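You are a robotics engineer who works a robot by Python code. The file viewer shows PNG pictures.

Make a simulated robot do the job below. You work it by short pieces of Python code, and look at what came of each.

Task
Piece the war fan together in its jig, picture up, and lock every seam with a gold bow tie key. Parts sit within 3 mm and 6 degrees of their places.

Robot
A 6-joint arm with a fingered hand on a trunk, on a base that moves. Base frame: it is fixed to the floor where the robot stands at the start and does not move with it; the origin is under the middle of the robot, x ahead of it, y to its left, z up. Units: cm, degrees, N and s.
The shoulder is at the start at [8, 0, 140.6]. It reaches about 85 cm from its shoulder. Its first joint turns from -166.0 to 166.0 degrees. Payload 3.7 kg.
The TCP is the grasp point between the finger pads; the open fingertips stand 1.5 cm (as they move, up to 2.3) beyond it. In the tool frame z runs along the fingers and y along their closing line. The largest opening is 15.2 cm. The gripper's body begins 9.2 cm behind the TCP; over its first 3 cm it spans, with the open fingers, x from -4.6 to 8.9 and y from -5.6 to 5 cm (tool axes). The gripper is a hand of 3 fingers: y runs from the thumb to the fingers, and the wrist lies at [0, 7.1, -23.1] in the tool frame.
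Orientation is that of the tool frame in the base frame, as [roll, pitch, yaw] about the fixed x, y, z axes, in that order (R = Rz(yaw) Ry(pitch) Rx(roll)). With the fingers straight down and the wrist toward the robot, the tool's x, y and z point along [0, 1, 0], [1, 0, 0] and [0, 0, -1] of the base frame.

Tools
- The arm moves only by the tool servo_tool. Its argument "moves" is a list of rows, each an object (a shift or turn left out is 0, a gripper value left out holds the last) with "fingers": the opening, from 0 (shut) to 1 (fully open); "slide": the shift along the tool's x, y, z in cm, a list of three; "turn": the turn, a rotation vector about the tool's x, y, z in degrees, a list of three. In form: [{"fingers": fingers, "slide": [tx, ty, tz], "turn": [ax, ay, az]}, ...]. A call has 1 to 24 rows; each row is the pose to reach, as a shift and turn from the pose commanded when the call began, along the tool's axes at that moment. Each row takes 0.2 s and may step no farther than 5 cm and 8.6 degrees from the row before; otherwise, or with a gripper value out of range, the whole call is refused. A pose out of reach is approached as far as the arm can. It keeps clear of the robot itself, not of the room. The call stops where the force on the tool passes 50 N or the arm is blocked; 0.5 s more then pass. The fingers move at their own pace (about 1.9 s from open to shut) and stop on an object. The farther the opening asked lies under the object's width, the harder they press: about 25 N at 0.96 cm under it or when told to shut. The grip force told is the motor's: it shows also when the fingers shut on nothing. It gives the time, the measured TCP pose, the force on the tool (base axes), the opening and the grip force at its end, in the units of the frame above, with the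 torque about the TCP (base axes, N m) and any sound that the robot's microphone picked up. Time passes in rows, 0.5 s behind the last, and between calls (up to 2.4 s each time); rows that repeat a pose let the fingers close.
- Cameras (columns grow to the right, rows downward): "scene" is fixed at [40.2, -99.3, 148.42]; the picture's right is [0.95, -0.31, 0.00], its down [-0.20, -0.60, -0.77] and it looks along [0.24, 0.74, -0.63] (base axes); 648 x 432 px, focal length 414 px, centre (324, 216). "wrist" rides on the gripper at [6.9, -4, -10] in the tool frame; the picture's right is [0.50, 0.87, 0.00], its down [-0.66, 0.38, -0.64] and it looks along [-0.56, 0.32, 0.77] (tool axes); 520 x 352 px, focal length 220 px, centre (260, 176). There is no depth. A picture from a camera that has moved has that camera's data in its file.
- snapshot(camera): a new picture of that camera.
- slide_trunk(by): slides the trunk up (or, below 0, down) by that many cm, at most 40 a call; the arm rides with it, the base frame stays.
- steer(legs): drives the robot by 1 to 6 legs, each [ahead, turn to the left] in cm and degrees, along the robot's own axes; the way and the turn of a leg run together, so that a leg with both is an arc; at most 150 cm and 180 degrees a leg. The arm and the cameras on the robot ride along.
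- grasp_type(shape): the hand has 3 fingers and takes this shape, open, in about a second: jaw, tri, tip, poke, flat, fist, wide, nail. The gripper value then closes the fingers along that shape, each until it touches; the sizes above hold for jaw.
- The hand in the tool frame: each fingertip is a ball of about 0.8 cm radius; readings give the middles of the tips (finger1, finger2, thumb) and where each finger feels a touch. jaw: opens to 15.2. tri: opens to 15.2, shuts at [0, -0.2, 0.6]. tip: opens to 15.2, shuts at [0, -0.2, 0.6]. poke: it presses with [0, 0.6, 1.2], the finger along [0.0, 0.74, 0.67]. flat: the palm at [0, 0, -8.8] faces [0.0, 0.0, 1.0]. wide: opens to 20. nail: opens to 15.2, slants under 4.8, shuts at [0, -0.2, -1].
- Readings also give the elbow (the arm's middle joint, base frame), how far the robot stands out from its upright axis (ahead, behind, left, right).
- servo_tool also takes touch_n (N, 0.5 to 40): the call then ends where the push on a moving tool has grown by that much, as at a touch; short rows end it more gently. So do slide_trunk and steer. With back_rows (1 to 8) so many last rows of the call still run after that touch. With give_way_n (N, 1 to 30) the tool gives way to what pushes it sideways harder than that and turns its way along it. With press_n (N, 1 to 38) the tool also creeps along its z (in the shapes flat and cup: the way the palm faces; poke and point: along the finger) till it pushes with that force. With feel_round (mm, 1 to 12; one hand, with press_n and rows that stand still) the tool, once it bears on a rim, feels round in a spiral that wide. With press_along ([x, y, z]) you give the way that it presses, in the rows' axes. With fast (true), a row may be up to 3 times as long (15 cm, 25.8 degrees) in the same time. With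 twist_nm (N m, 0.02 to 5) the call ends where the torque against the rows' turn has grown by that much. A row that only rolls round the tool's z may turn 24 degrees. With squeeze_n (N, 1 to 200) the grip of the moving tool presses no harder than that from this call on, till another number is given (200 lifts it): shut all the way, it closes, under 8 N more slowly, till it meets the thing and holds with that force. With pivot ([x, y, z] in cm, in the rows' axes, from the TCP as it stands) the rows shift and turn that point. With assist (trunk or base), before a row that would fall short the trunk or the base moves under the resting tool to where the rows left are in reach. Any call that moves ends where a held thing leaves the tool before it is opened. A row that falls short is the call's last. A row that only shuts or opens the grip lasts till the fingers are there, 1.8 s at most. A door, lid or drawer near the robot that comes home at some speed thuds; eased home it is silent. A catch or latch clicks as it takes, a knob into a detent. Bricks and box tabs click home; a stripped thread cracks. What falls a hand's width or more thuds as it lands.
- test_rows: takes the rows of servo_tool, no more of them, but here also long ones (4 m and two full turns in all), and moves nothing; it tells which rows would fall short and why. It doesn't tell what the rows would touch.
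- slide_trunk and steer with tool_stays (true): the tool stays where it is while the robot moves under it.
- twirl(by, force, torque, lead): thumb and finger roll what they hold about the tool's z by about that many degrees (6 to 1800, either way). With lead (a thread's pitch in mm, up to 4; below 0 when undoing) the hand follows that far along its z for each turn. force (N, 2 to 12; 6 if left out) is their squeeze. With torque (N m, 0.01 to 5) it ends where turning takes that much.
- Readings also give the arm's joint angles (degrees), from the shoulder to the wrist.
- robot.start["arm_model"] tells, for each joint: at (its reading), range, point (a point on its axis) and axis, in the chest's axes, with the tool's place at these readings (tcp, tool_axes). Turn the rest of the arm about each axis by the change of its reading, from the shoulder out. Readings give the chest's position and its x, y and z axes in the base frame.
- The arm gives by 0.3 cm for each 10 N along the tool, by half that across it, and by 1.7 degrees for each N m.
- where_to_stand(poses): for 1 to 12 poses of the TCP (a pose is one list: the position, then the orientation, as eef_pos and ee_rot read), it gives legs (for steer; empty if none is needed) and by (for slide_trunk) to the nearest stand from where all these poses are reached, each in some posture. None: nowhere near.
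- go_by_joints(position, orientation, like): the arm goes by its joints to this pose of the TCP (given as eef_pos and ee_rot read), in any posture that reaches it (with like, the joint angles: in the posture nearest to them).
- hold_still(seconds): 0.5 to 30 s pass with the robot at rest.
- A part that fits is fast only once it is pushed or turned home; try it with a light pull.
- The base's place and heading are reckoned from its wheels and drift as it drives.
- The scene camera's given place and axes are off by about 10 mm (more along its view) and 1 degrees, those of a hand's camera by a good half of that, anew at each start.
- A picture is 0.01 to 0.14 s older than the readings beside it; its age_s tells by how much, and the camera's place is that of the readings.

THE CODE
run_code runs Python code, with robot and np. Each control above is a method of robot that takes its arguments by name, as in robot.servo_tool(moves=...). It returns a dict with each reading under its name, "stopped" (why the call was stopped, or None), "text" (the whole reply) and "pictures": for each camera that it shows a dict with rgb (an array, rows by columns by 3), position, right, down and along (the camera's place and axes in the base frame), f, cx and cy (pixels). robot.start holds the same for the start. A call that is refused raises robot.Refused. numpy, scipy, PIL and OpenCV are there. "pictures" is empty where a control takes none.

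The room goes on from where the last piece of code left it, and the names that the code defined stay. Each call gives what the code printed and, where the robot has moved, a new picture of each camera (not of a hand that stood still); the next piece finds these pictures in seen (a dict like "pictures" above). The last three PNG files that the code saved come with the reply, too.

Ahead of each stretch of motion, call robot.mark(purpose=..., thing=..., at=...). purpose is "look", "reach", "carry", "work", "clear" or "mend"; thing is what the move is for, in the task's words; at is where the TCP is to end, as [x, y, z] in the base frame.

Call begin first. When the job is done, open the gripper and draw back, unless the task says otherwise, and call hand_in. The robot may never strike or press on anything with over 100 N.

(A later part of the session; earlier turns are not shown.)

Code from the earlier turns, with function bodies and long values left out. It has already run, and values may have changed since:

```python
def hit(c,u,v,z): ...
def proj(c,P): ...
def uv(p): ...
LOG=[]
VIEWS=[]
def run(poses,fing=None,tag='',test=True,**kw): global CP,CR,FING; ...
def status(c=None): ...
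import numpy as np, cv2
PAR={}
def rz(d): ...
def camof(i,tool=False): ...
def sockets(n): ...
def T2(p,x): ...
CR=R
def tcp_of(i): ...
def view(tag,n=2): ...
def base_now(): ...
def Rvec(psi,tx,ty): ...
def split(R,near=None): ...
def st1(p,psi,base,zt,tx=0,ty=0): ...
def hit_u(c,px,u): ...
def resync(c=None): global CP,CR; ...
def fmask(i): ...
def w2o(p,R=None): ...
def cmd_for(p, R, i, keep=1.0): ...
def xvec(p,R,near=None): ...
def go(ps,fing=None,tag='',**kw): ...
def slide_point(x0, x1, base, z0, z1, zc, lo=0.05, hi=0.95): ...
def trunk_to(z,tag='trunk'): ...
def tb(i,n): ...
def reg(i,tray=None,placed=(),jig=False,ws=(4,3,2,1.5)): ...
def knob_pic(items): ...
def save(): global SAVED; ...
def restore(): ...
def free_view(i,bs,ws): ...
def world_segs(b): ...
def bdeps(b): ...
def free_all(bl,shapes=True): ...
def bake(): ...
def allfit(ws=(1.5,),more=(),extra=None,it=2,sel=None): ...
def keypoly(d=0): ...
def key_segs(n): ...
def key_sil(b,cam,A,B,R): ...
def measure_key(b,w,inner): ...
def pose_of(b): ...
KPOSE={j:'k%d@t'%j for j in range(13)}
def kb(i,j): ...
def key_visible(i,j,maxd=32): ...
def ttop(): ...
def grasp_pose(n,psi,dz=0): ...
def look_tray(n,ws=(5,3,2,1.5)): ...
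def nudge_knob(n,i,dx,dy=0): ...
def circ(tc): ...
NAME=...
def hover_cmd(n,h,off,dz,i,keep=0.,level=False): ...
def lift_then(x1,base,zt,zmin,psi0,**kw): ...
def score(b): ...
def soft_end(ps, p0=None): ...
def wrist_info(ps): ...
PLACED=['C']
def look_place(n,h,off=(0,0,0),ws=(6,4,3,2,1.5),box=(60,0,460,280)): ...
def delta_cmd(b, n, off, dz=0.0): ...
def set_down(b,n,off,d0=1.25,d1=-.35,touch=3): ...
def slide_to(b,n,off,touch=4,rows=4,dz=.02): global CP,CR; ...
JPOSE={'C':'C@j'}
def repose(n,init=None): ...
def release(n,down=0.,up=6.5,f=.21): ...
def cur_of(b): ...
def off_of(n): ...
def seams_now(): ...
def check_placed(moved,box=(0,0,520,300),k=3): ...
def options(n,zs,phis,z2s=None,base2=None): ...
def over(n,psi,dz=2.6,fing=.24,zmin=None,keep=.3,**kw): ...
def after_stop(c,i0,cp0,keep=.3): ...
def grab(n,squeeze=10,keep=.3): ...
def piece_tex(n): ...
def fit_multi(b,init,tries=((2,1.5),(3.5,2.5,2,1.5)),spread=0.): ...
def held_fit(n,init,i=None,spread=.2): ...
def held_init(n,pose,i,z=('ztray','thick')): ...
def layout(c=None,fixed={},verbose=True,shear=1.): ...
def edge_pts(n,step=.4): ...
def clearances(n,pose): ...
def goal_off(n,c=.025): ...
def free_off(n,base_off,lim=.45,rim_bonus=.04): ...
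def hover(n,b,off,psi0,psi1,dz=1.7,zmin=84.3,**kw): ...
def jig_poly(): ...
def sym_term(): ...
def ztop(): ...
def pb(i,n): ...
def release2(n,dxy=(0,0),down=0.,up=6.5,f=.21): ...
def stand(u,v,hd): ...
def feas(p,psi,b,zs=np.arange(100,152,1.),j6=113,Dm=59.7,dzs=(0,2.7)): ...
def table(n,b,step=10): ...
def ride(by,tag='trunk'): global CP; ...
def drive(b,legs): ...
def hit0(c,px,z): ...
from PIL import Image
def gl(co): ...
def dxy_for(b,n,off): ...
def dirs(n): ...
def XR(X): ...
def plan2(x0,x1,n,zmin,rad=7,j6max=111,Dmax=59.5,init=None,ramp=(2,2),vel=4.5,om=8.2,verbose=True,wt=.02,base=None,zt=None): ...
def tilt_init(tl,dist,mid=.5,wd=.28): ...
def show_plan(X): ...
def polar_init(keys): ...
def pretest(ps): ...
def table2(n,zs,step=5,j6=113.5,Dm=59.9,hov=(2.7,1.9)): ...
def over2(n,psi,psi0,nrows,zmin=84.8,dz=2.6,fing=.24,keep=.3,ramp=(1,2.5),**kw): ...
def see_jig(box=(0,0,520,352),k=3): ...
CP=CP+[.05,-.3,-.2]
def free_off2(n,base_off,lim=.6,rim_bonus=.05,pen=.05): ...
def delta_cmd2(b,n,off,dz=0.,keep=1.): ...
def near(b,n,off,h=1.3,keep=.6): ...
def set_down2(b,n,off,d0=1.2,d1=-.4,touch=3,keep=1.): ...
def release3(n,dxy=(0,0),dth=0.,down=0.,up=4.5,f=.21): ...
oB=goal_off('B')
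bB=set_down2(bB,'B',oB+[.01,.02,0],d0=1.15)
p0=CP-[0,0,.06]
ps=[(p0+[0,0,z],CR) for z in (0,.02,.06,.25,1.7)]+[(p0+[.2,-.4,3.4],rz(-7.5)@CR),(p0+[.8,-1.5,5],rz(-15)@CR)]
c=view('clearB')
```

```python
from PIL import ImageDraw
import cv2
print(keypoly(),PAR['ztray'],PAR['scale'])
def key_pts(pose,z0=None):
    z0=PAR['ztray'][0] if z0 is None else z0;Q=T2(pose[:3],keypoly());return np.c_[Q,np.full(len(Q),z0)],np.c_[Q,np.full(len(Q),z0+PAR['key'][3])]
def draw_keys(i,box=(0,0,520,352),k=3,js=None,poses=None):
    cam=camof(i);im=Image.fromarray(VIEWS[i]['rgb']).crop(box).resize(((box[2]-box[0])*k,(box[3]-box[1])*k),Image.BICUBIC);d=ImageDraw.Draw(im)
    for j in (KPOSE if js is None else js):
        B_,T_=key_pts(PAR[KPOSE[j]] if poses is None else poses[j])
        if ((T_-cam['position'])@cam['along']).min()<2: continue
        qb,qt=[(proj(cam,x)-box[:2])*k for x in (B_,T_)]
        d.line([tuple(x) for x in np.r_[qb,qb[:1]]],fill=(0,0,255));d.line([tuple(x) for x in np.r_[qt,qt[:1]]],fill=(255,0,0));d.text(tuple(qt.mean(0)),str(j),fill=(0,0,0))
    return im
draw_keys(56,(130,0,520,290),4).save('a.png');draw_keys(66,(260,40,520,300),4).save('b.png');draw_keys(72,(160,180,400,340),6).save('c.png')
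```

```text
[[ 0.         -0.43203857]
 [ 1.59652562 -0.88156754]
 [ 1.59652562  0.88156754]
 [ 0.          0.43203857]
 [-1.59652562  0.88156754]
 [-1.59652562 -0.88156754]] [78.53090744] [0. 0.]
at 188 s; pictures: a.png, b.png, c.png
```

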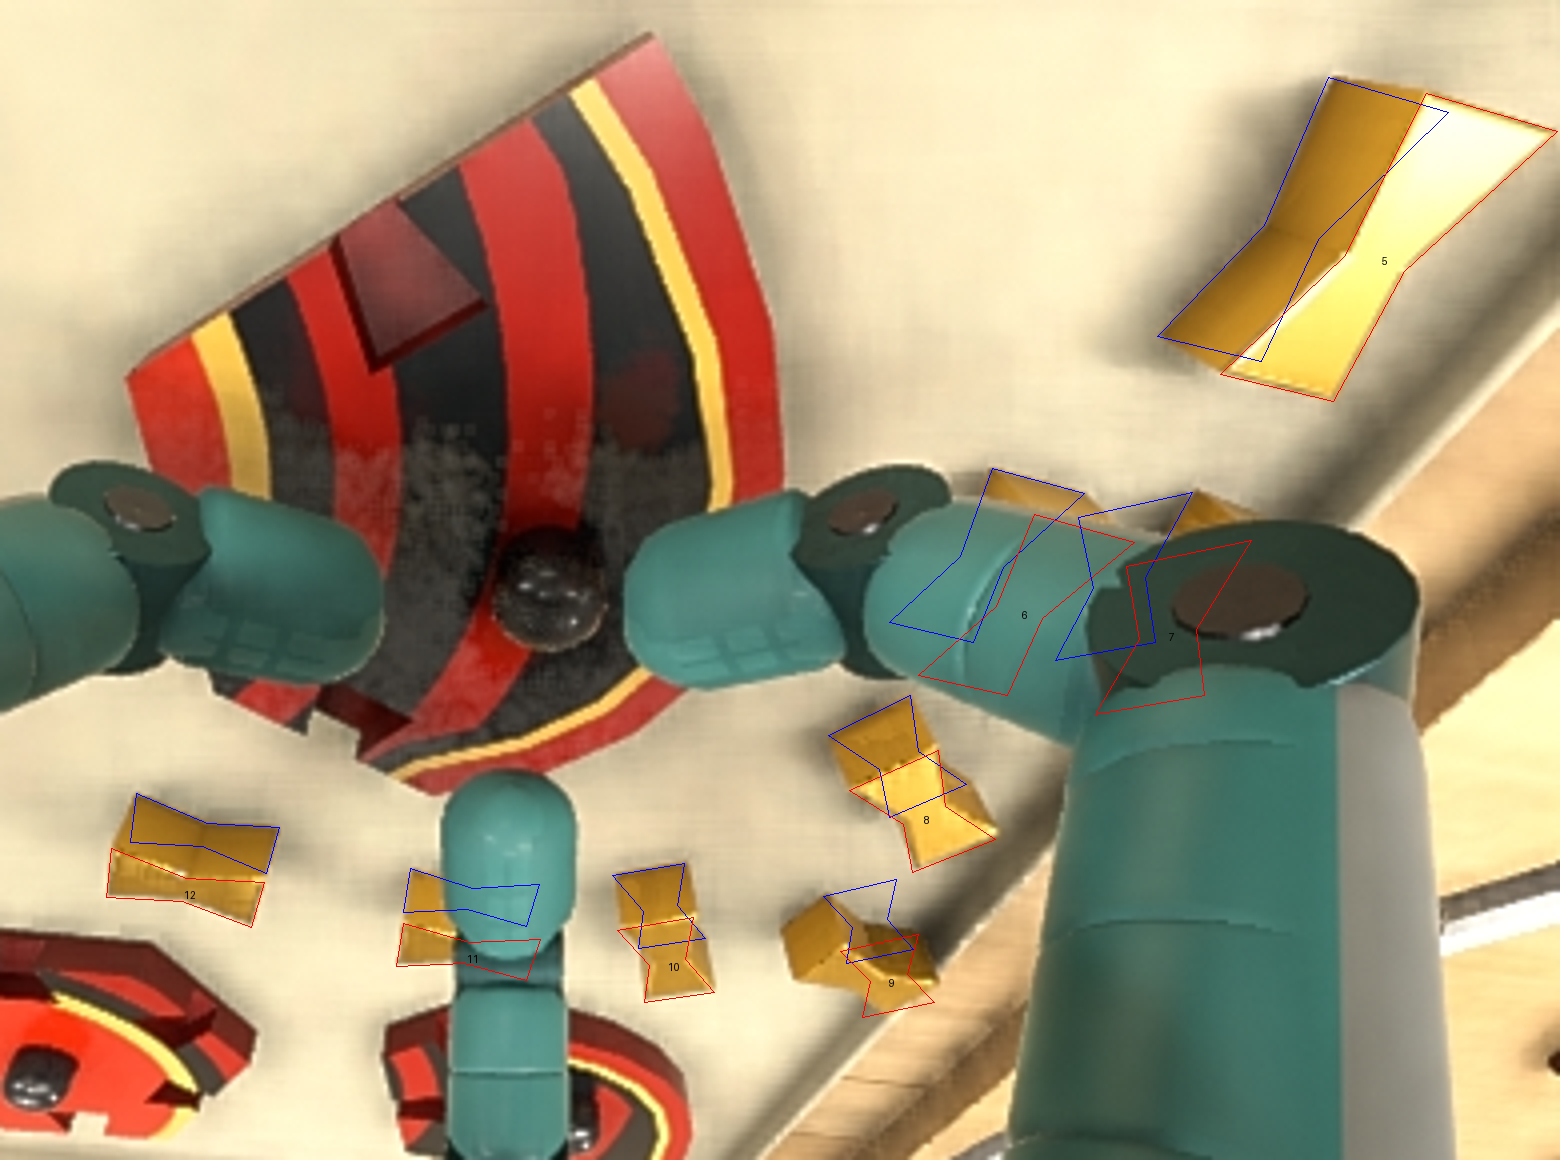

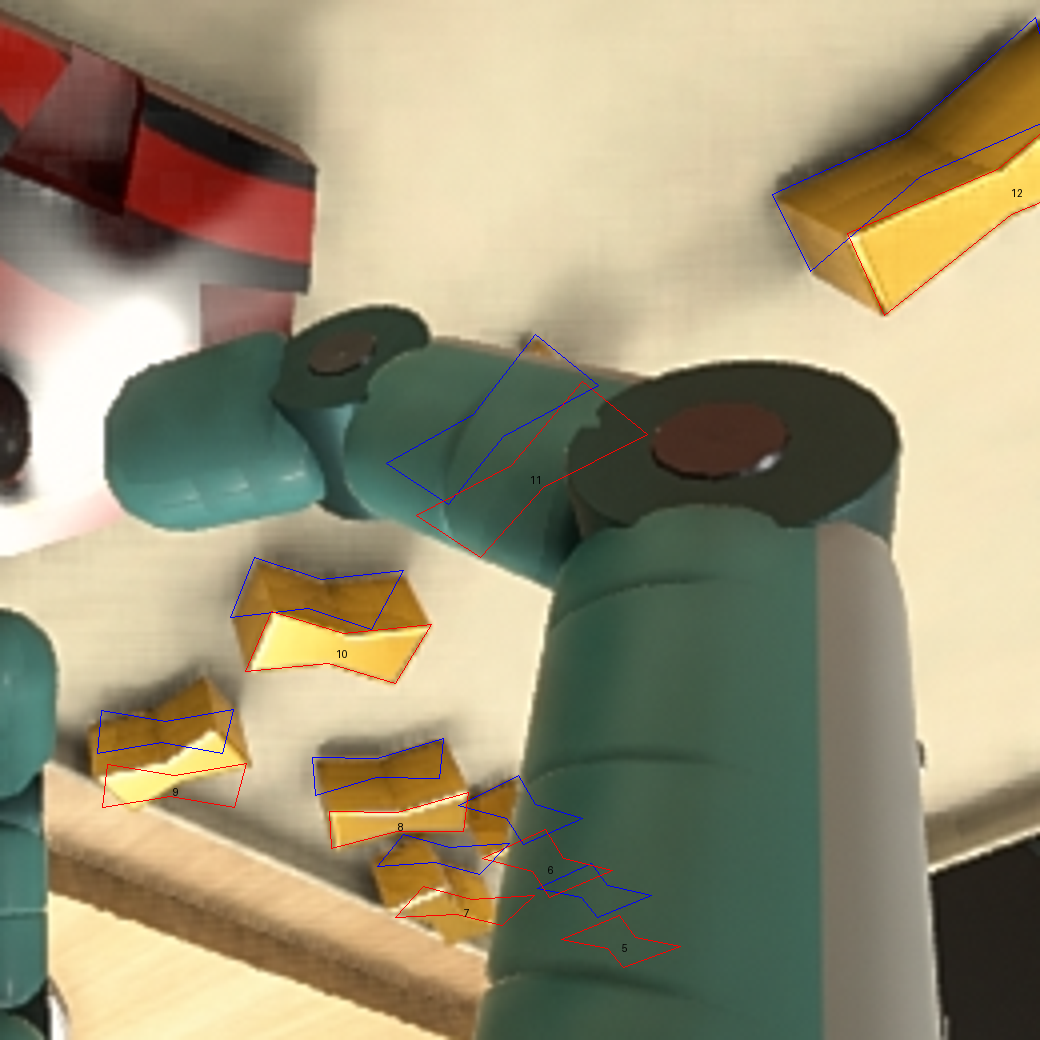

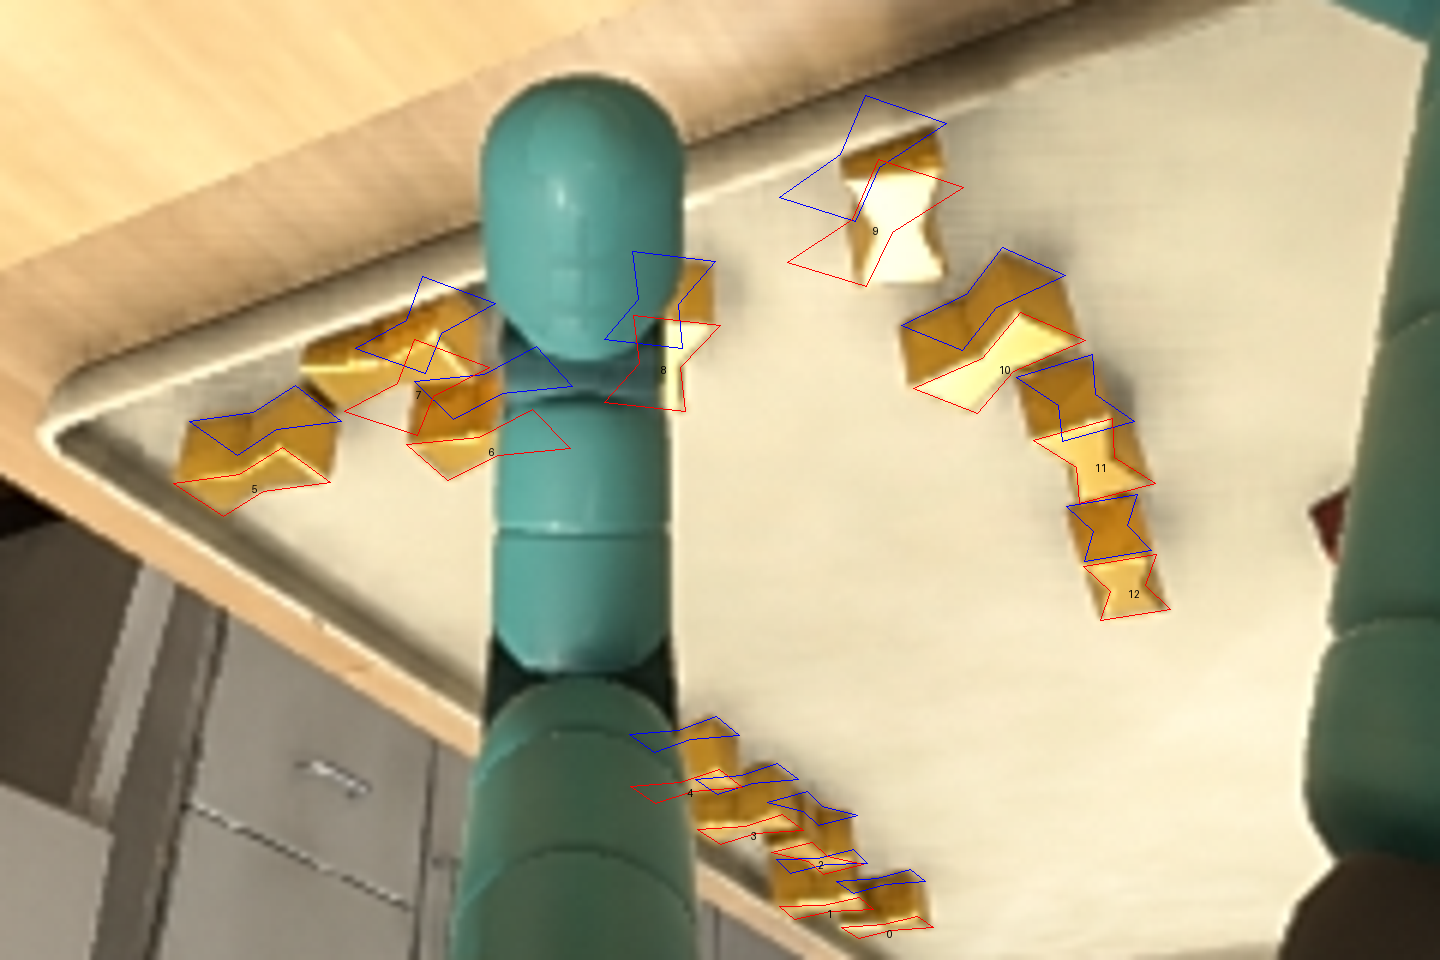

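```python
from scipy.optimize import minimize
def goldness(i):
    v=VIEWS[i]
    if 'gold' not in v:
        a=v['rgb'].astype(float);s=(a[...,0]-a[...,2])/(a[...,0]+10);h=a[...,1]/(a[...,0]+5)
        g=np.clip((s-.42)/.16,-1,1);g[(a[...,0]>248)&(a[...,1]>240)]=0;g[h<.5]=-1;g[fmask(i)>0]=0;v['gold']=g
    return v['gold']
def sil(cam,pose,box,S=4,z0=None):
    B_,T_=key_pts(pose,z0);m=np.zeros(((box[3]-box[1])*S,(box[2]-box[0])*S),np.uint8);qb,qt=[np.round(((proj(cam,x)-box[:2])*S-.5)*16).astype(np.int32) for x in (B_,T_)]
    for q in [qb,qt]+[np.array([qb[a],qb[a-1],qt[a-1],qt[a]]) for a in range(6)]: cv2.fillPoly(m,[q],255,shift=4)
    return cv2.resize(m,(box[2]-box[0],box[3]-box[1]),interpolation=cv2.INTER_AREA)/255.
def sil_fit(j,views,starts,others_=None):
    D_=[]
    for i in views:
        cam=camof(i);P_=np.r_[starts[0][:2],79.3];d=P_-cam['position']
        if d@cam['along']<4 or np.linalg.norm(d)>34: continue
        q=proj(cam,P_);r=int(220*4/(d@cam['along']))+3
        if not(5<q[0]<515 and 5<q[1]<347): continue
        box=np.array([max(q[0]-r,0),max(q[1]-r,0),min(q[0]+r,520),min(q[1]+r,352)],int);g=goldness(i)[box[1]:box[3],box[0]:box[2]].copy()
        for o in (KPOSE if others_ is None else others_):
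            if o!=j and np.linalg.norm(PAR[KPOSE[o]][:2]-starts[0][:2])<14 and ((key_pts(PAR[KPOSE[o]])[1]-cam['position'])@cam['along']).min()>2: g*=1-sil(cam,PAR[KPOSE[o]],box)
        D_.append((cam,box,g))
    f=lambda x:-sum((sil(c_,x*[1,1,20],b_)*g_).sum() for c_,b_,g_ in D_)
    R_=[minimize(f,np.array(s0)/[1,1,20],method='Nelder-Mead',options=dict(xatol=.01,fatol=.5,initial_simplex=np.array(s0)/[1,1,20]+np.r_[[[0,0,0]],np.eye(3)*.4])) for s0 in starts]
    s=min(R_,key=lambda s:s.fun);return s.x*[1,1,20],-s.fun,len(D_)
KV=[38,40,41,48,50,56,58,59,61,64,65,66,68,69,71,72]
for j in (9,7):
    p0=PAR[KPOSE[j]];x,sc_,nv=sil_fit(j,KV,[p0+[0,0,a] for a in (-60,-30,0,30,60)]);print(j,p0.round(2),x.round(2),round(sc_),nv);PAR[KPOSE[j]][:]=x
for j in KPOSE:
    p0=PAR[KPOSE[j]].copy();x,sc_,nv=sil_fit(j,KV,[p0]);print(j,(x-p0).round(2),round(sc_),nv,uv(np.r_[x[:2],0])[:2],round(x[2]+22.5))
    if j in (7,9,1,2,3): PAR[KPOSE[j]][:]=x
draw_keys(56,(260,0,520,290),4).save('a.png');draw_keys(69,(120,220,360,340),6).save('b.png');draw_keys(38,(0,130,200,250),6).save('c.png')
```

```text
9 [ 77.75 -11.38  13.15] [ 77.96 -11.88  49.06] 4314 11
7 [67.95 -7.73  4.71] [ 68.07  -7.03 -29.69] 1500 7
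0 [ 0.06  0.01 -1.17] 1775 2 [ 60.1 -22.1] -1
1 [-0.13  0.28 -1.94] 437 2 [ 58.7 -18.4] -7
2 [0.03 0.33 0.91] 502 2 [ 60.9 -12.7] -78
3 [0. 0. 0.] 0 0 [60.2 -9.2] 0
4 [ 0.  0. -0.] 0 0 [60.1 -4.5] 0
5 [ 0.    0.   -0.46] 7131 7 [60.2 17.5] 0
6 [ 0.   -0.01 -0.53] 1148 7 [65.9 16.2] -3
7 [0. 0. 0.] 1500 7 [65.6 19.6] -7
8 [-0.09  0.01  2.42] 3656 10 [70.6 17.1] 52
9 [0. 0. 0.] 4314 11 [76.6 18.9] 72
10 [-0.05  0.05 -1.18] 5259 10 [76.7 13.8] 28
11 [-0.    0.04 -1.  ] 1626 11 [77.4  9.1] 91
12 [-0.03 -0.01  0.02] 4618 6 [76.4  2.6] 82
at 188 s; pictures: a.png, b.png, c.png
```

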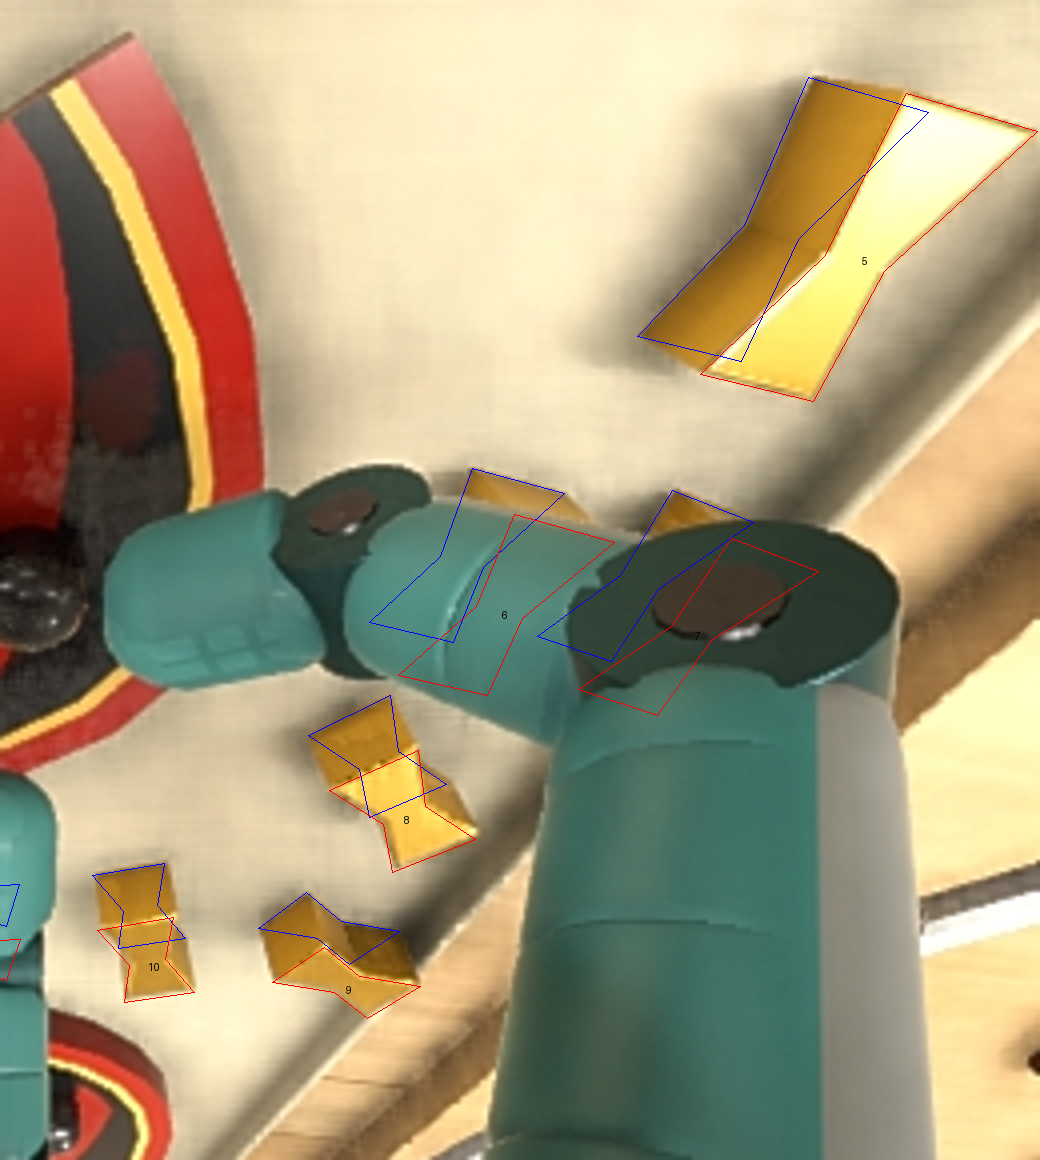

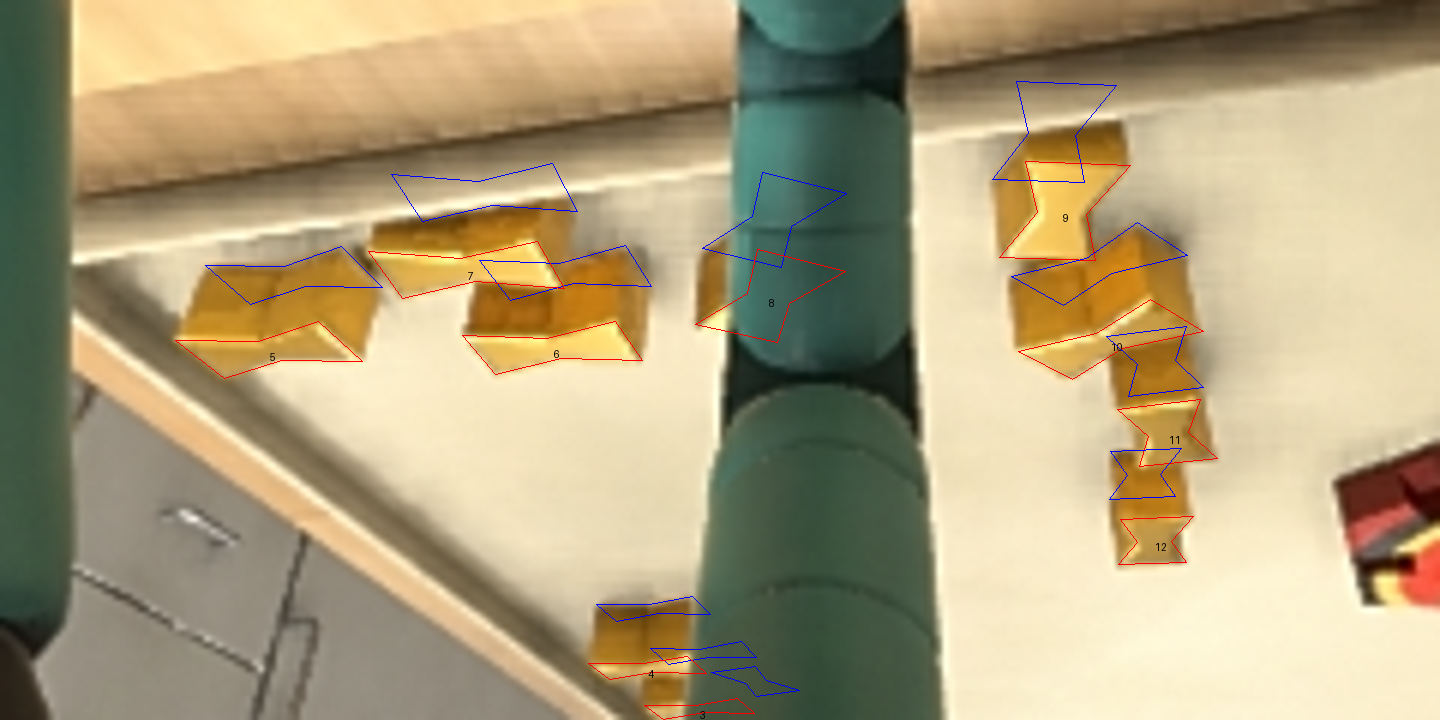

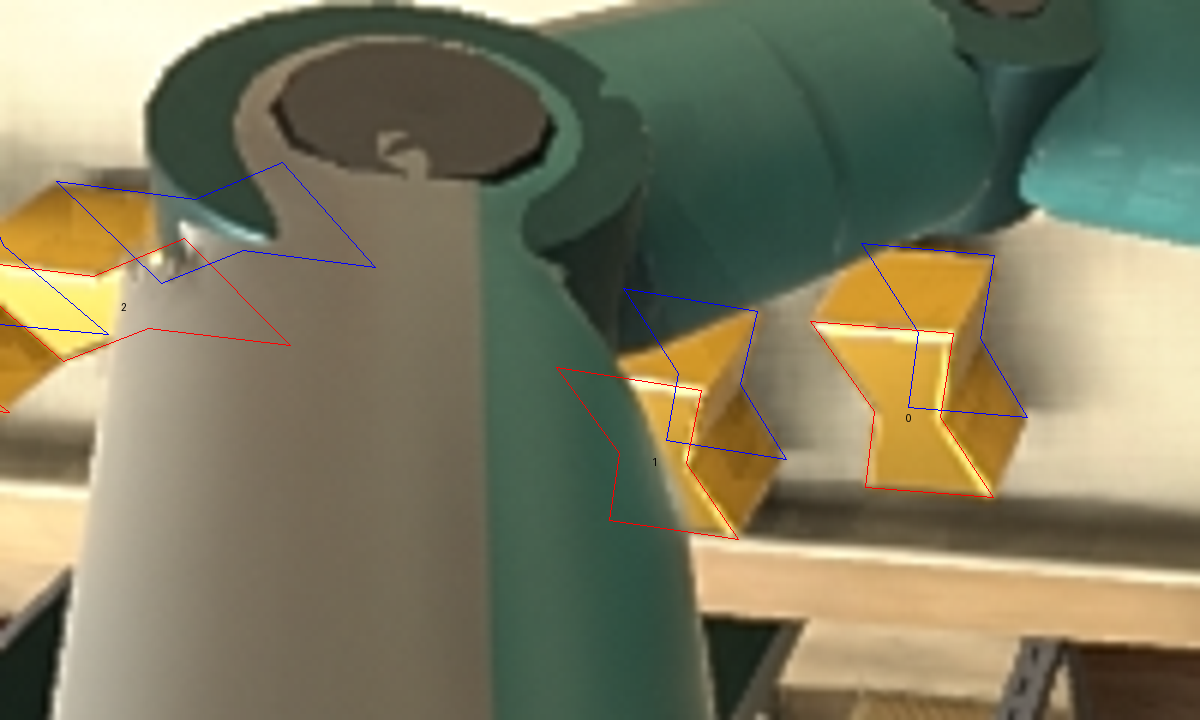

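```python
def sock_poly(n,k,pose):
    c_,t_,n_=sockets(n)[k];so=PAR['sock'] if 'sock' in PAR else None
    return c_,t_,n_
print([ (k,PAR[k].round(3)) for k in PAR if not k[0] in 'vV' and '@' not in k and not k.startswith('S_') and not k.startswith('K_') and len(PAR[k])<8])
print(sockets('B'))
def sock_pts(n,k,pose,z):
    c_,t_,n_=sockets(n)[k];Q=np.array([c_-t_*.53,c_-t_*.99+n_*1.63,c_+t_*.99+n_*1.63,c_+t_*.53]);return np.c_[T2(pose,Q),np.full(4,z)]
i=71;cam=camof(i);box=(240,40,420,130);k=8
im=Image.fromarray(VIEWS[i]['rgb']).crop(box).resize(((box[2]-box[0])*k,(box[3]-box[1])*k),Image.BICUBIC).point(lambda x:255*(x/255)**.6);d=ImageDraw.Draw(im)
for n,kk in (('B',0),('A',0)):
    for dz,col in ((0,(0,255,255)),(.6,(255,255,0)),(.8,(0,255,0)),(1.05,(255,0,255))):
        q=(proj(cam,sock_pts(n,kk,PAR[JPOSE[n]],ztop()-dz))-box[:2])*k;d.line([tuple(x) for x in np.r_[q,q[:1]]],fill=col)
im.save('a.png')
i=60;cam=camof(i);box=(0,0,260,130);k=6
im=Image.fromarray(VIEWS[i]['rgb']).crop(box).resize(((box[2]-box[0])*k,(box[3]-box[1])*k),Image.BICUBIC);d=ImageDraw.Draw(im)
for n,kk in (('F',0),('F',1)):
    for dz,col in ((0,(0,255,255)),(.6,(255,255,0)),(.8,(0,255,0)),(1.05,(255,0,255))):
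        q=(proj(cam,sock_pts(n,kk,PAR[JPOSE[n]],ztop()-dz))-box[:2])*k;d.line([tuple(x) for x in np.r_[q,q[:1]]],fill=col)
im.save('b.png')
```

```text
[('mount', array([-0.212,  0.391,  0.018, -0.354, -0.244, -0.067, -0.001])), ('scene', array([ 0.814, -0.412,  0.28 , -0.477,  0.361,  0.057])), ('thick', array([1.067])), ('sock', array([0.53 , 0.982, 1.63 ])), ('ztray', array([78.531])), ('knob', array([0.87, 0.72])), ('rim', array([1.142, 0.809, 0.189])), ('zjig', array([79.621])), ('bias', array([-0.196,  0.197,  0.215, -0.048, -0.119])), ('base1', array([-0.16 , -0.59 , -0.852])), ('scale', array([0., 0.])), ('key', array([1.597, 0.882, 0.432, 1.567, 0.044])), ('tmp', array([ 83.909, -20.667,   0.863])), ('zin', array([0.124])), ('base2', array([-0.047, -0.167, -0.369]))]
[(array([-0.40228834, -4.89807708]), array([ 0.98451443, -0.17530358]), array([0.17530358, 0.98451443])), (array([ 5.29183851, -1.75827791]), array([0.57292108, 0.81961054]), array([-0.81961054,  0.57292108])), (array([-4.3808952, -2.1190945]), array([ 0.35758644, -0.93388004]), array([0.93388004, 0.35758644]))]
at 188 s; pictures: a.png, b.png
```

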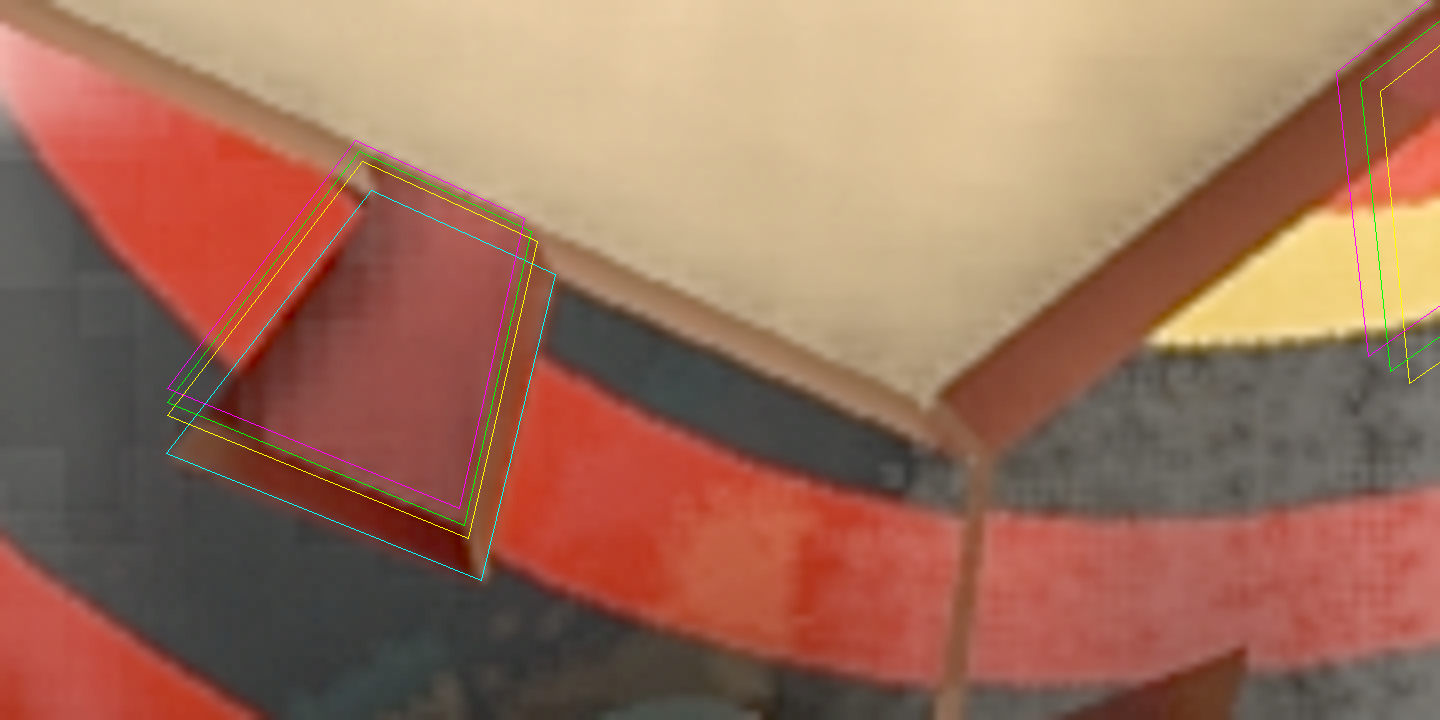

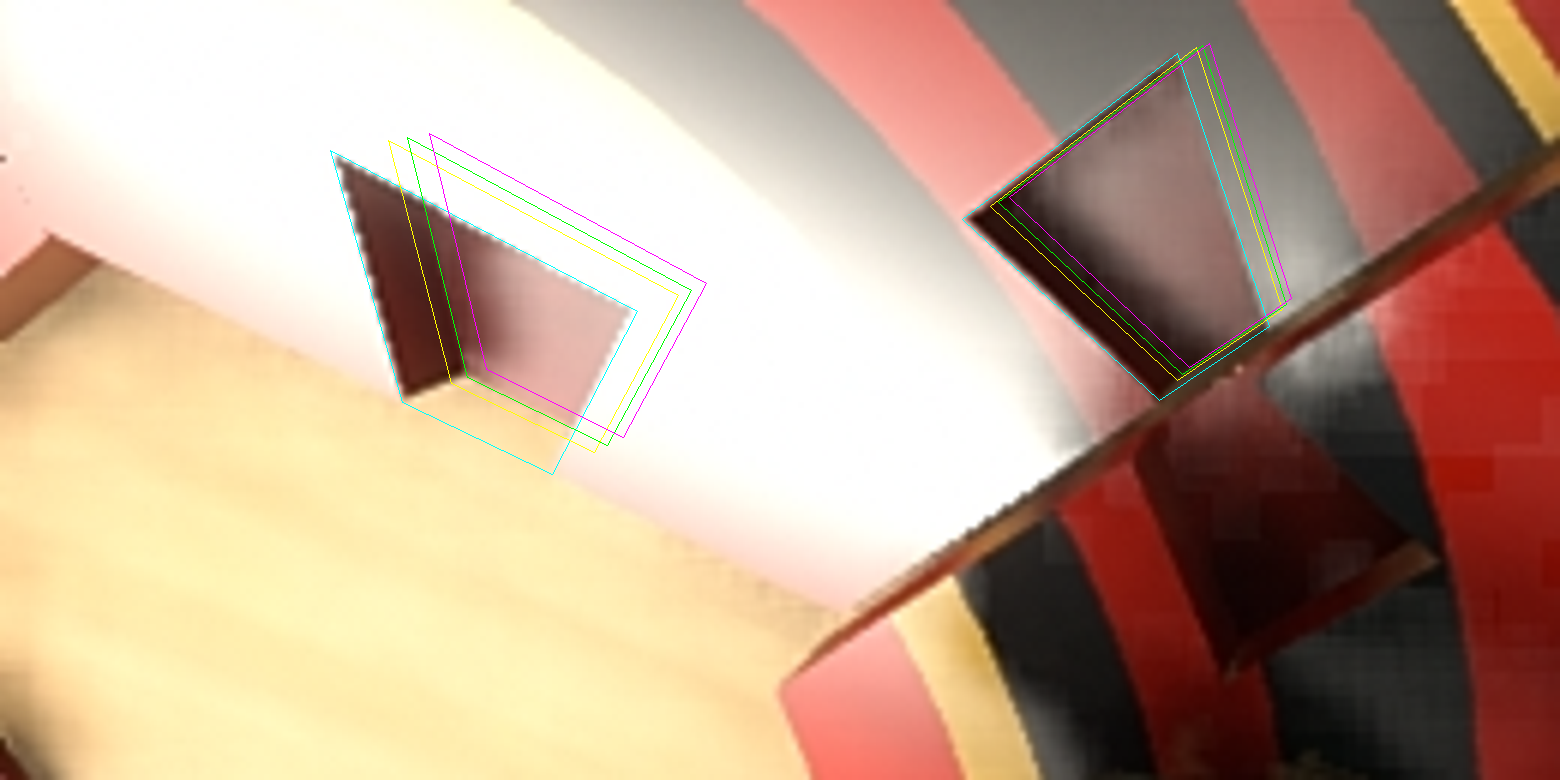

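```python
def tool_ray(i,px):
    cam=camof(i);t,Rt=tcp_of(i);d=cam['along']+cam['right']*(px[0]-cam['cx'])/cam['f']+cam['down']*(px[1]-cam['cy'])/cam['f'];return Rt.T@(cam['position']-t),Rt.T@d
for i,pts in ((71,((190,138),(101,152))),(72,((164,128),(69,149)))):
    for px in pts:
        o,d=tool_ray(i,px);print(i,px,[(o+d*(x-o[0])/d[0]).round(2) for x in (.8,1.1)])
# tray wall: top edge (bright line) in several views, as rays cut at candidate heights
obs={56:[(130+1555/4,310/4),(130+1250/4,620/4),(130+900/4,1005/4)],69:[(120+80/6,220+262/6),(120+700/6,220+168/6),(120+1200/6,220+100/6)],72:[(160+100/6,180+412/6),(160+450/6,180+282/6),(160+900/6,180+135/6)],66:[(260+50/4,40+765/4),(260+480/4,40+975/4)]}
for z in (79.3,79.6,79.9,80.2): print(z,{i:[tuple(uv(hit(camof(i),p[0],p[1],z))[:2].tolist()) for p in P_] for i,P_ in obs.items()})
im=Image.fromarray(VIEWS[58]['rgb']).crop((300,0,520,352)).resize((880,1408),Image.BICUBIC);im.save('a.png')
```

```text
71 (190, 138) [array([ 0.8 , -3.83, -1.48]), array([ 1.1 , -3.82, -1.92])]
71 (101, 152) [array([ 0.8 , -6.04, -4.22]), array([ 1.1 , -5.91, -4.51])]
72 (164, 128) [array([ 0.8 , -4.93, -1.6 ]), array([ 1.1 , -4.87, -2.03])]
72 (69, 149) [array([ 0.8 , -6.72, -4.57]), array([ 1.1 , -6.56, -4.84])]
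79.3 {56: [(60.2, 21.1), (65.6, 20.9), (78.4, 21.0)], 69: [(57.4, 20.4), (70.4, 20.6), (79.2, 20.5)], 72: [(58.1, 20.6), (67.8, 20.8), (77.3, 20.4)], 66: [(78.4, 21.1), (59.9, 22.2)]}
79.6 {56: [(60.2, 20.8), (65.4, 20.5), (78.0, 20.7)], 69: [(57.9, 20.8), (70.6, 21.0), (79.2, 20.9)], 72: [(58.6, 20.9), (68.0, 21.1), (77.4, 20.8)], 66: [(78.6, 20.8), (60.6, 21.8)]}
79.9 {56: [(60.2, 20.4), (65.3, 20.2), (77.5, 20.3)], 69: [(58.4, 21.3), (70.8, 21.5), (79.2, 21.4)], 72: [(59.0, 21.3), (68.3, 21.4), (77.5, 21.1)], 66: [(78.9, 20.5), (61.3, 21.5)]}
80.2 {56: [(60.2, 20.1), (65.1, 19.9), (77.1, 20.0)], 69: [(58.9, 21.8), (71.0, 21.9), (79.2, 21.9)], 72: [(59.4, 21.6), (68.5, 21.7), (77.5, 21.4)], 66: [(79.1, 20.1), (62.0, 21.1)]}
at 188 s; pictures: a.png
```

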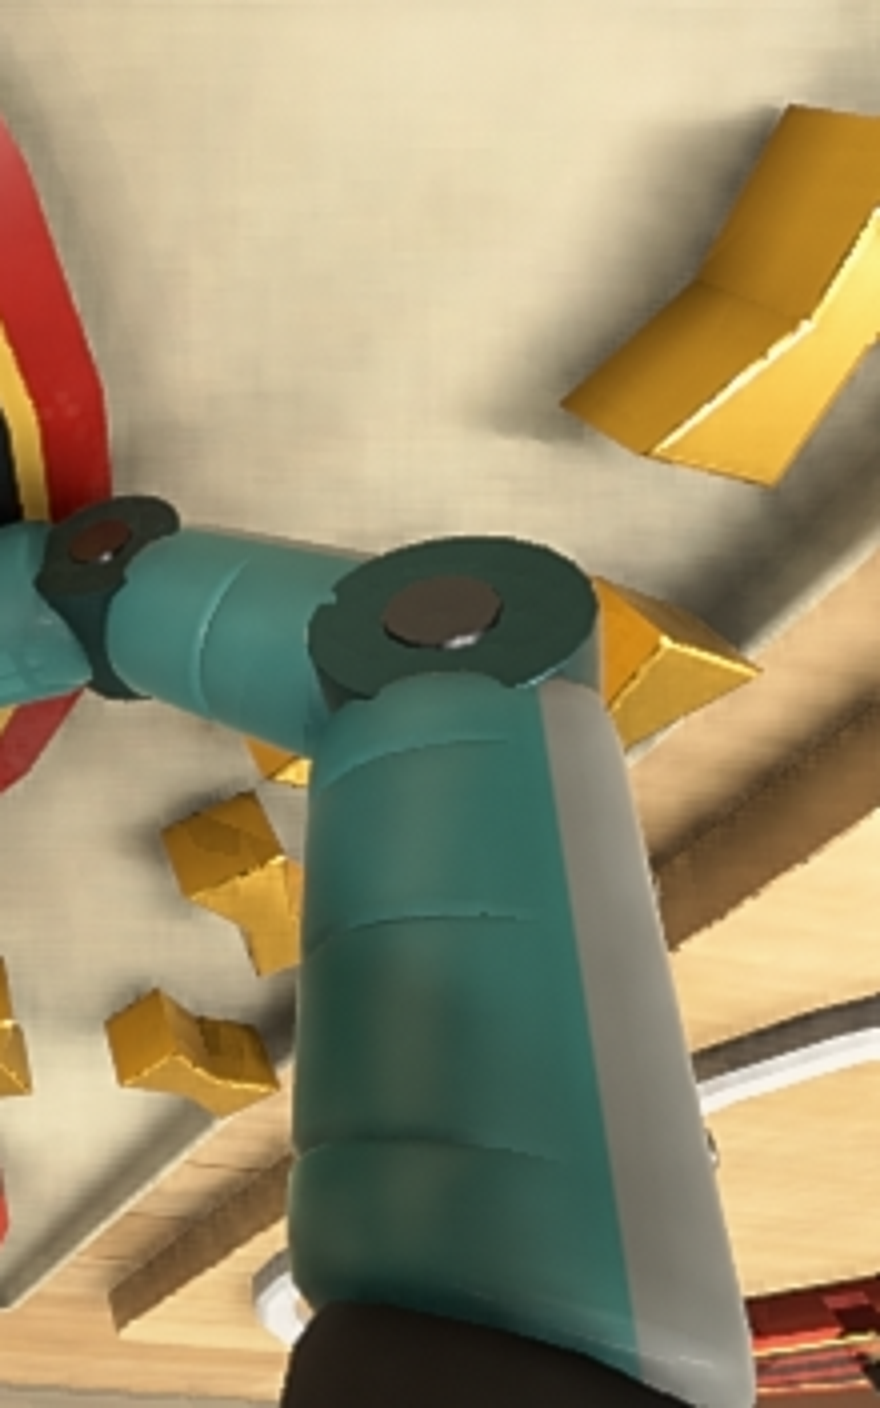

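```python
for k_,(tag,r_) in enumerate(LOG[:22]):
    print(k_,tag,r_.get('shape'),round(r_['time'],1),'w',r_.get('gripper_width'),'gf',r_.get('grip_force'),r_.get('fingertips'),r_.get('touch'))
print([(i,v.get('tag')) for i,v in enumerate(VIEWS[:16])])
W_=Image.new('RGB',(1560,1056))
for a,i in enumerate(range(1,10)): W_.paste(Image.fromarray(VIEWS[i]['rgb']),(520*(a%3),352*(a//3)))
W_.save('a.png')
```

```text
0 drive jaw 2.4 w 15.16 gf 0.1 [[7.25, 4.17, 0.59], [-7.31, 4.16, 0.53], [0.02, -8.37, 0.61]] None
1 tip tip 3.3 w 15.16 gf 0.0 [[7.25, 4.17, 0.59], [-7.31, 4.16, 0.53], [0.02, -8.37, 0.61]] None
2 toC1 tip 5.2 w 15.16 gf 0.1 [[7.25, 4.17, 0.59], [-7.31, 4.16, 0.53], [0.02, -8.37, 0.61]] None
3 toC2 tip 7.1 w 8.85 gf 0.0 [[4.33, 2.43, 0.53], [-4.33, 2.44, 0.67], [0.04, -5.49, 0.65]] None
4 overC tip 8.4 w 3.39 gf 0.7 [[2.1, 1.25, 0.61], [-2.11, 1.22, 0.59], [-0.03, -2.48, 0.59]] None
5 touchC tip 11.5 w 3.21 gf 0.0 [[1.96, 1.22, 0.58], [-1.9, 1.24, 0.53], [0.08, -2.42, 0.6]] None
6 closeC tip 13.1 w 1.6 gf 8.6 [[1.4, 0.78, 0.57], [-1.01, 0.56, 0.47], [-0.01, -1.58, 0.61]] [[0.93, 0.46, 0.63], [-0.46, 0.32, 0.62], [0.05, -1.0, 0.67]]
7 liftC tip 14.1 w 1.63 gf 8.3 [[1.39, 0.77, 0.51], [-1.01, 0.56, 0.47], [0.1, -1.67, 0.43]] [[1.02, 0.48, 0.73], [-0.52, 0.26, 0.72], [0.07, -0.95, 0.74]]
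8 carryC tip 16.8 w 1.49 gf 8.4 [[1.39, 0.77, 0.51], [-1.01, 0.56, 0.47], [-0.04, -1.5, 0.55]] [[0.92, 0.55, 0.84], [-0.47, 0.26, 0.78], [-0.07, -0.99, 0.82]]
9 hoverC tip 18.5 w 0.07 gf 0.1 [[0.84, 0.51, 0.62], [-0.68, 0.42, 0.71], [-0.05, -0.95, 0.69]] None
10 nail nail 19.4 w 14.31 gf 0.1 [[7.04, 4.16, 0.69], [-7.14, 4.11, 0.73], [0.05, -8.09, 0.75]] None
11 overC2 nail 21.7 w 4.4 gf 4.2 [[2.2, 1.26, -0.94], [-2.34, 1.34, -0.87], [-0.03, -2.73, -0.92]] None
12 touchC2 nail 25.3 w 3.32 gf 0.1 [[2.1, 1.27, -0.97], [-2.17, 1.3, -1.0], [-0.02, -2.55, -1.02]] [None, [-1.92, 1.33, -0.23], None]
13 closeC2 nail 27.0 w 1.62 gf 7.5 [[1.49, 0.91, -1.06], [-0.69, 0.45, -1.13], [-0.05, -1.72, -1.1]] [[1.16, 0.42, -0.91], [-0.17, 0.21, -0.89], [0.37, -1.13, -0.91]]
14 hoverC2 nail 28.4 w 1.45 gf 7.3 [[1.48, 0.93, -1.06], [-0.79, 0.5, -1.1], [0.03, -1.68, -0.92]] [[1.26, 0.45, -0.89], [-0.19, 0.22, -0.89], [0.32, -1.1, -1.0]]
15 setC nail 30.8 w 1.44 gf 10.2 [[1.48, 0.93, -1.06], [-0.79, 0.5, -1.1], [0.0, -1.75, -1.07]] [[1.21, 0.35, -0.67], [-0.23, 0.2, -0.84], [0.3, -1.08, -0.86]]
16 clearC nail 33.3 w 3.85 gf 0.1 [[2.43, 1.39, -1.02], [-2.46, 1.43, -1.01], [0.02, -2.73, -0.98]] None
17 steer1 nail 35.7 w 3.85 gf 0.0 [[2.43, 1.39, -1.02], [-2.46, 1.43, -1.01], [0.02, -2.73, -0.98]] None
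18 toH1 nail 38.1 w 3.85 gf 0.0 [[2.43, 1.39, -1.02], [-2.46, 1.43, -1.01], [0.02, -2.73, -0.98]] None
19 trunk nail 43.0 w 3.85 gf 0.0 [[2.43, 1.39, -1.02], [-2.46, 1.43, -1.01], [0.02, -2.73, -0.98]] None
20 overH nail 44.4 w 3.74 gf 0.1 [[2.23, 1.3, -1.05], [-2.29, 1.28, -1.01], [0.01, -2.58, -1.03]] None
21 touchH nail 46.9 w 3.66 gf 0.0 [[2.23, 1.3, -1.05], [-2.29, 1.28, -1.01], [0.01, -2.58, -1.03]] [[2.02, 1.16, -0.24], None, [-0.02, -2.63, -0.27]]
[(0, 'stand'), (1, 'toC1'), (2, 'toC2'), (3, 'start'), (4, 'overC'), (5, 'touchC'), (6, 'closeC'), (7, 'liftC'), (8, 'carryC'), (9, 'hoverC'), (10, 'overC2'), (11, 'touchC2'), (12, 'closeC2'), (13, 'hoverC2'), (14, 'setC'), (15, 'clearC')]
at 188 s; pictures: a.png
```

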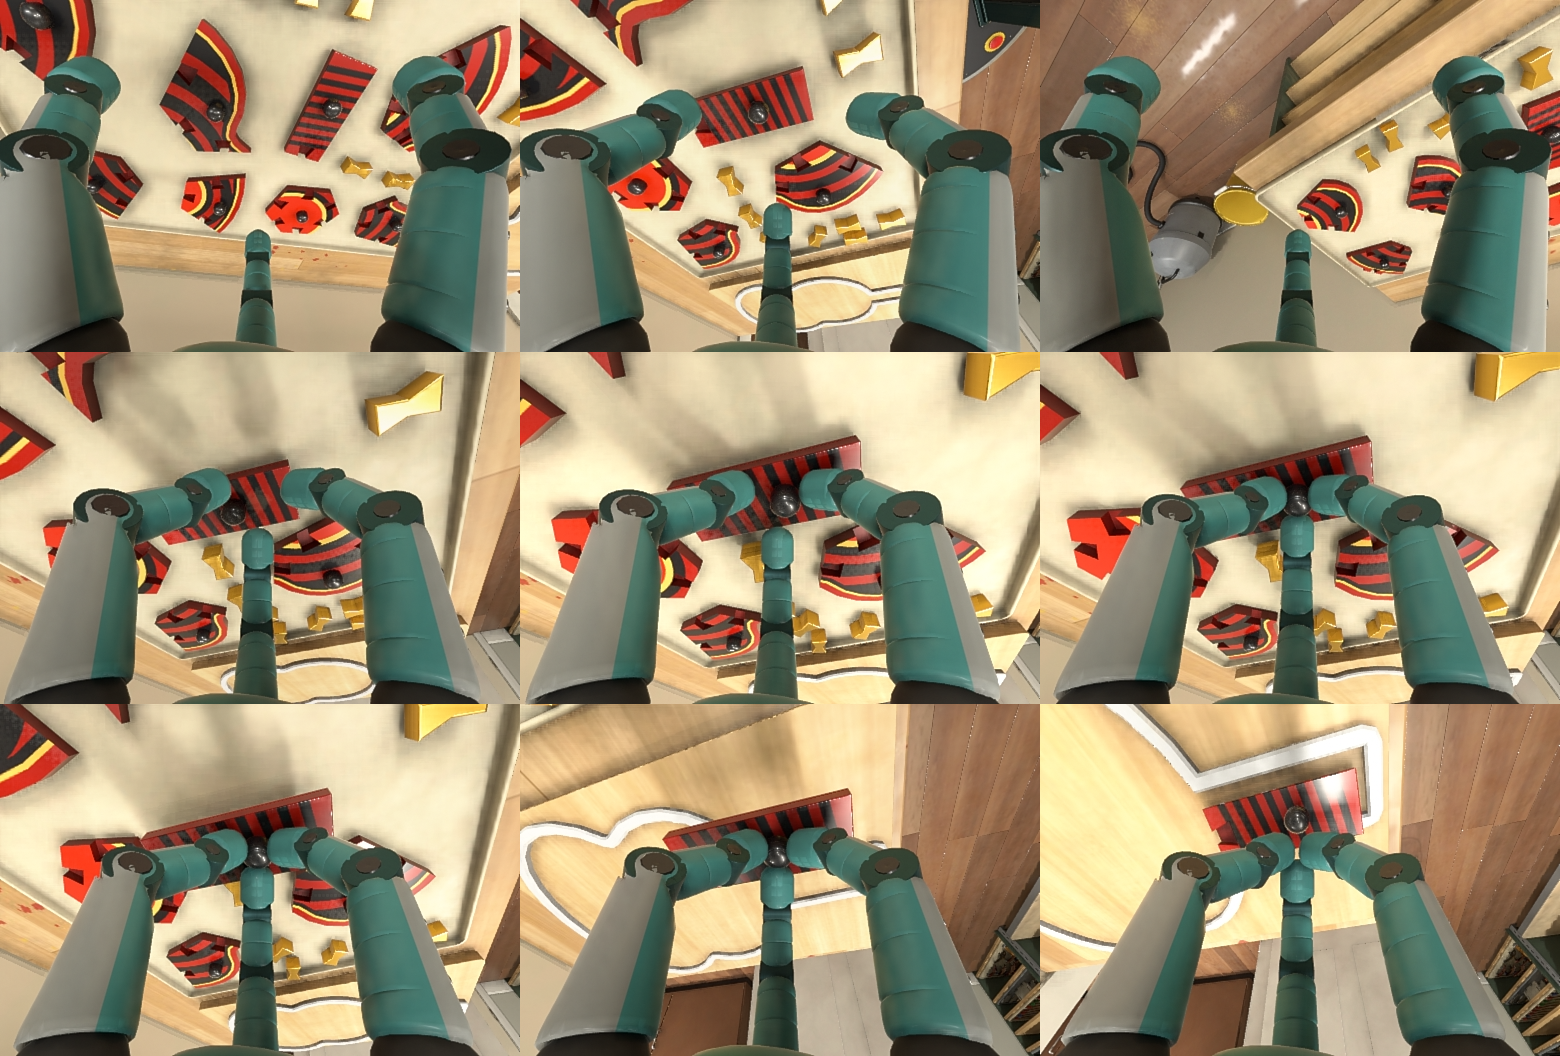

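```python
Image.fromarray(VIEWS[7]['rgb']).crop((80,90,440,290)).resize((1440,800),Image.BICUBIC).save('a.png')
Image.fromarray(VIEWS[5]['rgb']).crop((80,90,440,290)).resize((1440,800),Image.BICUBIC).save('b.png')
for i,pts in ((7,((205,144),(126,156))),(5,((196,137),(112,156))),(1,((80,86),(45,150)))):
    for px in pts:
        o,d=tool_ray(i,px);print(i,px,[(o+d*(x-o[0])/d[0]).round(2) for x in (.8,1.1)])
```

```text
7 (205, 144) [array([ 0.8 , -3.14, -1.43]), array([ 1.1 , -3.16, -1.86])]
7 (126, 156) [array([ 0.8 , -5.4 , -3.98]), array([ 1.1 , -5.31, -4.29])]
5 (196, 137) [array([ 0.8 , -3.61, -1.22]), array([ 1.1 , -3.61, -1.66])]
5 (112, 156) [array([ 0.8 , -5.72, -4.21]), array([ 1.1 , -5.61, -4.5 ])]
1 (80, 86) [array([ 0.8 , -8.23, -1.34]), array([ 1.1 , -7.99, -1.78])]
1 (45, 150) [array([ 0.8 , -7.1 , -4.91]), array([ 1.1 , -6.92, -5.16])]
at 188 s; pictures: a.png, b.png
```

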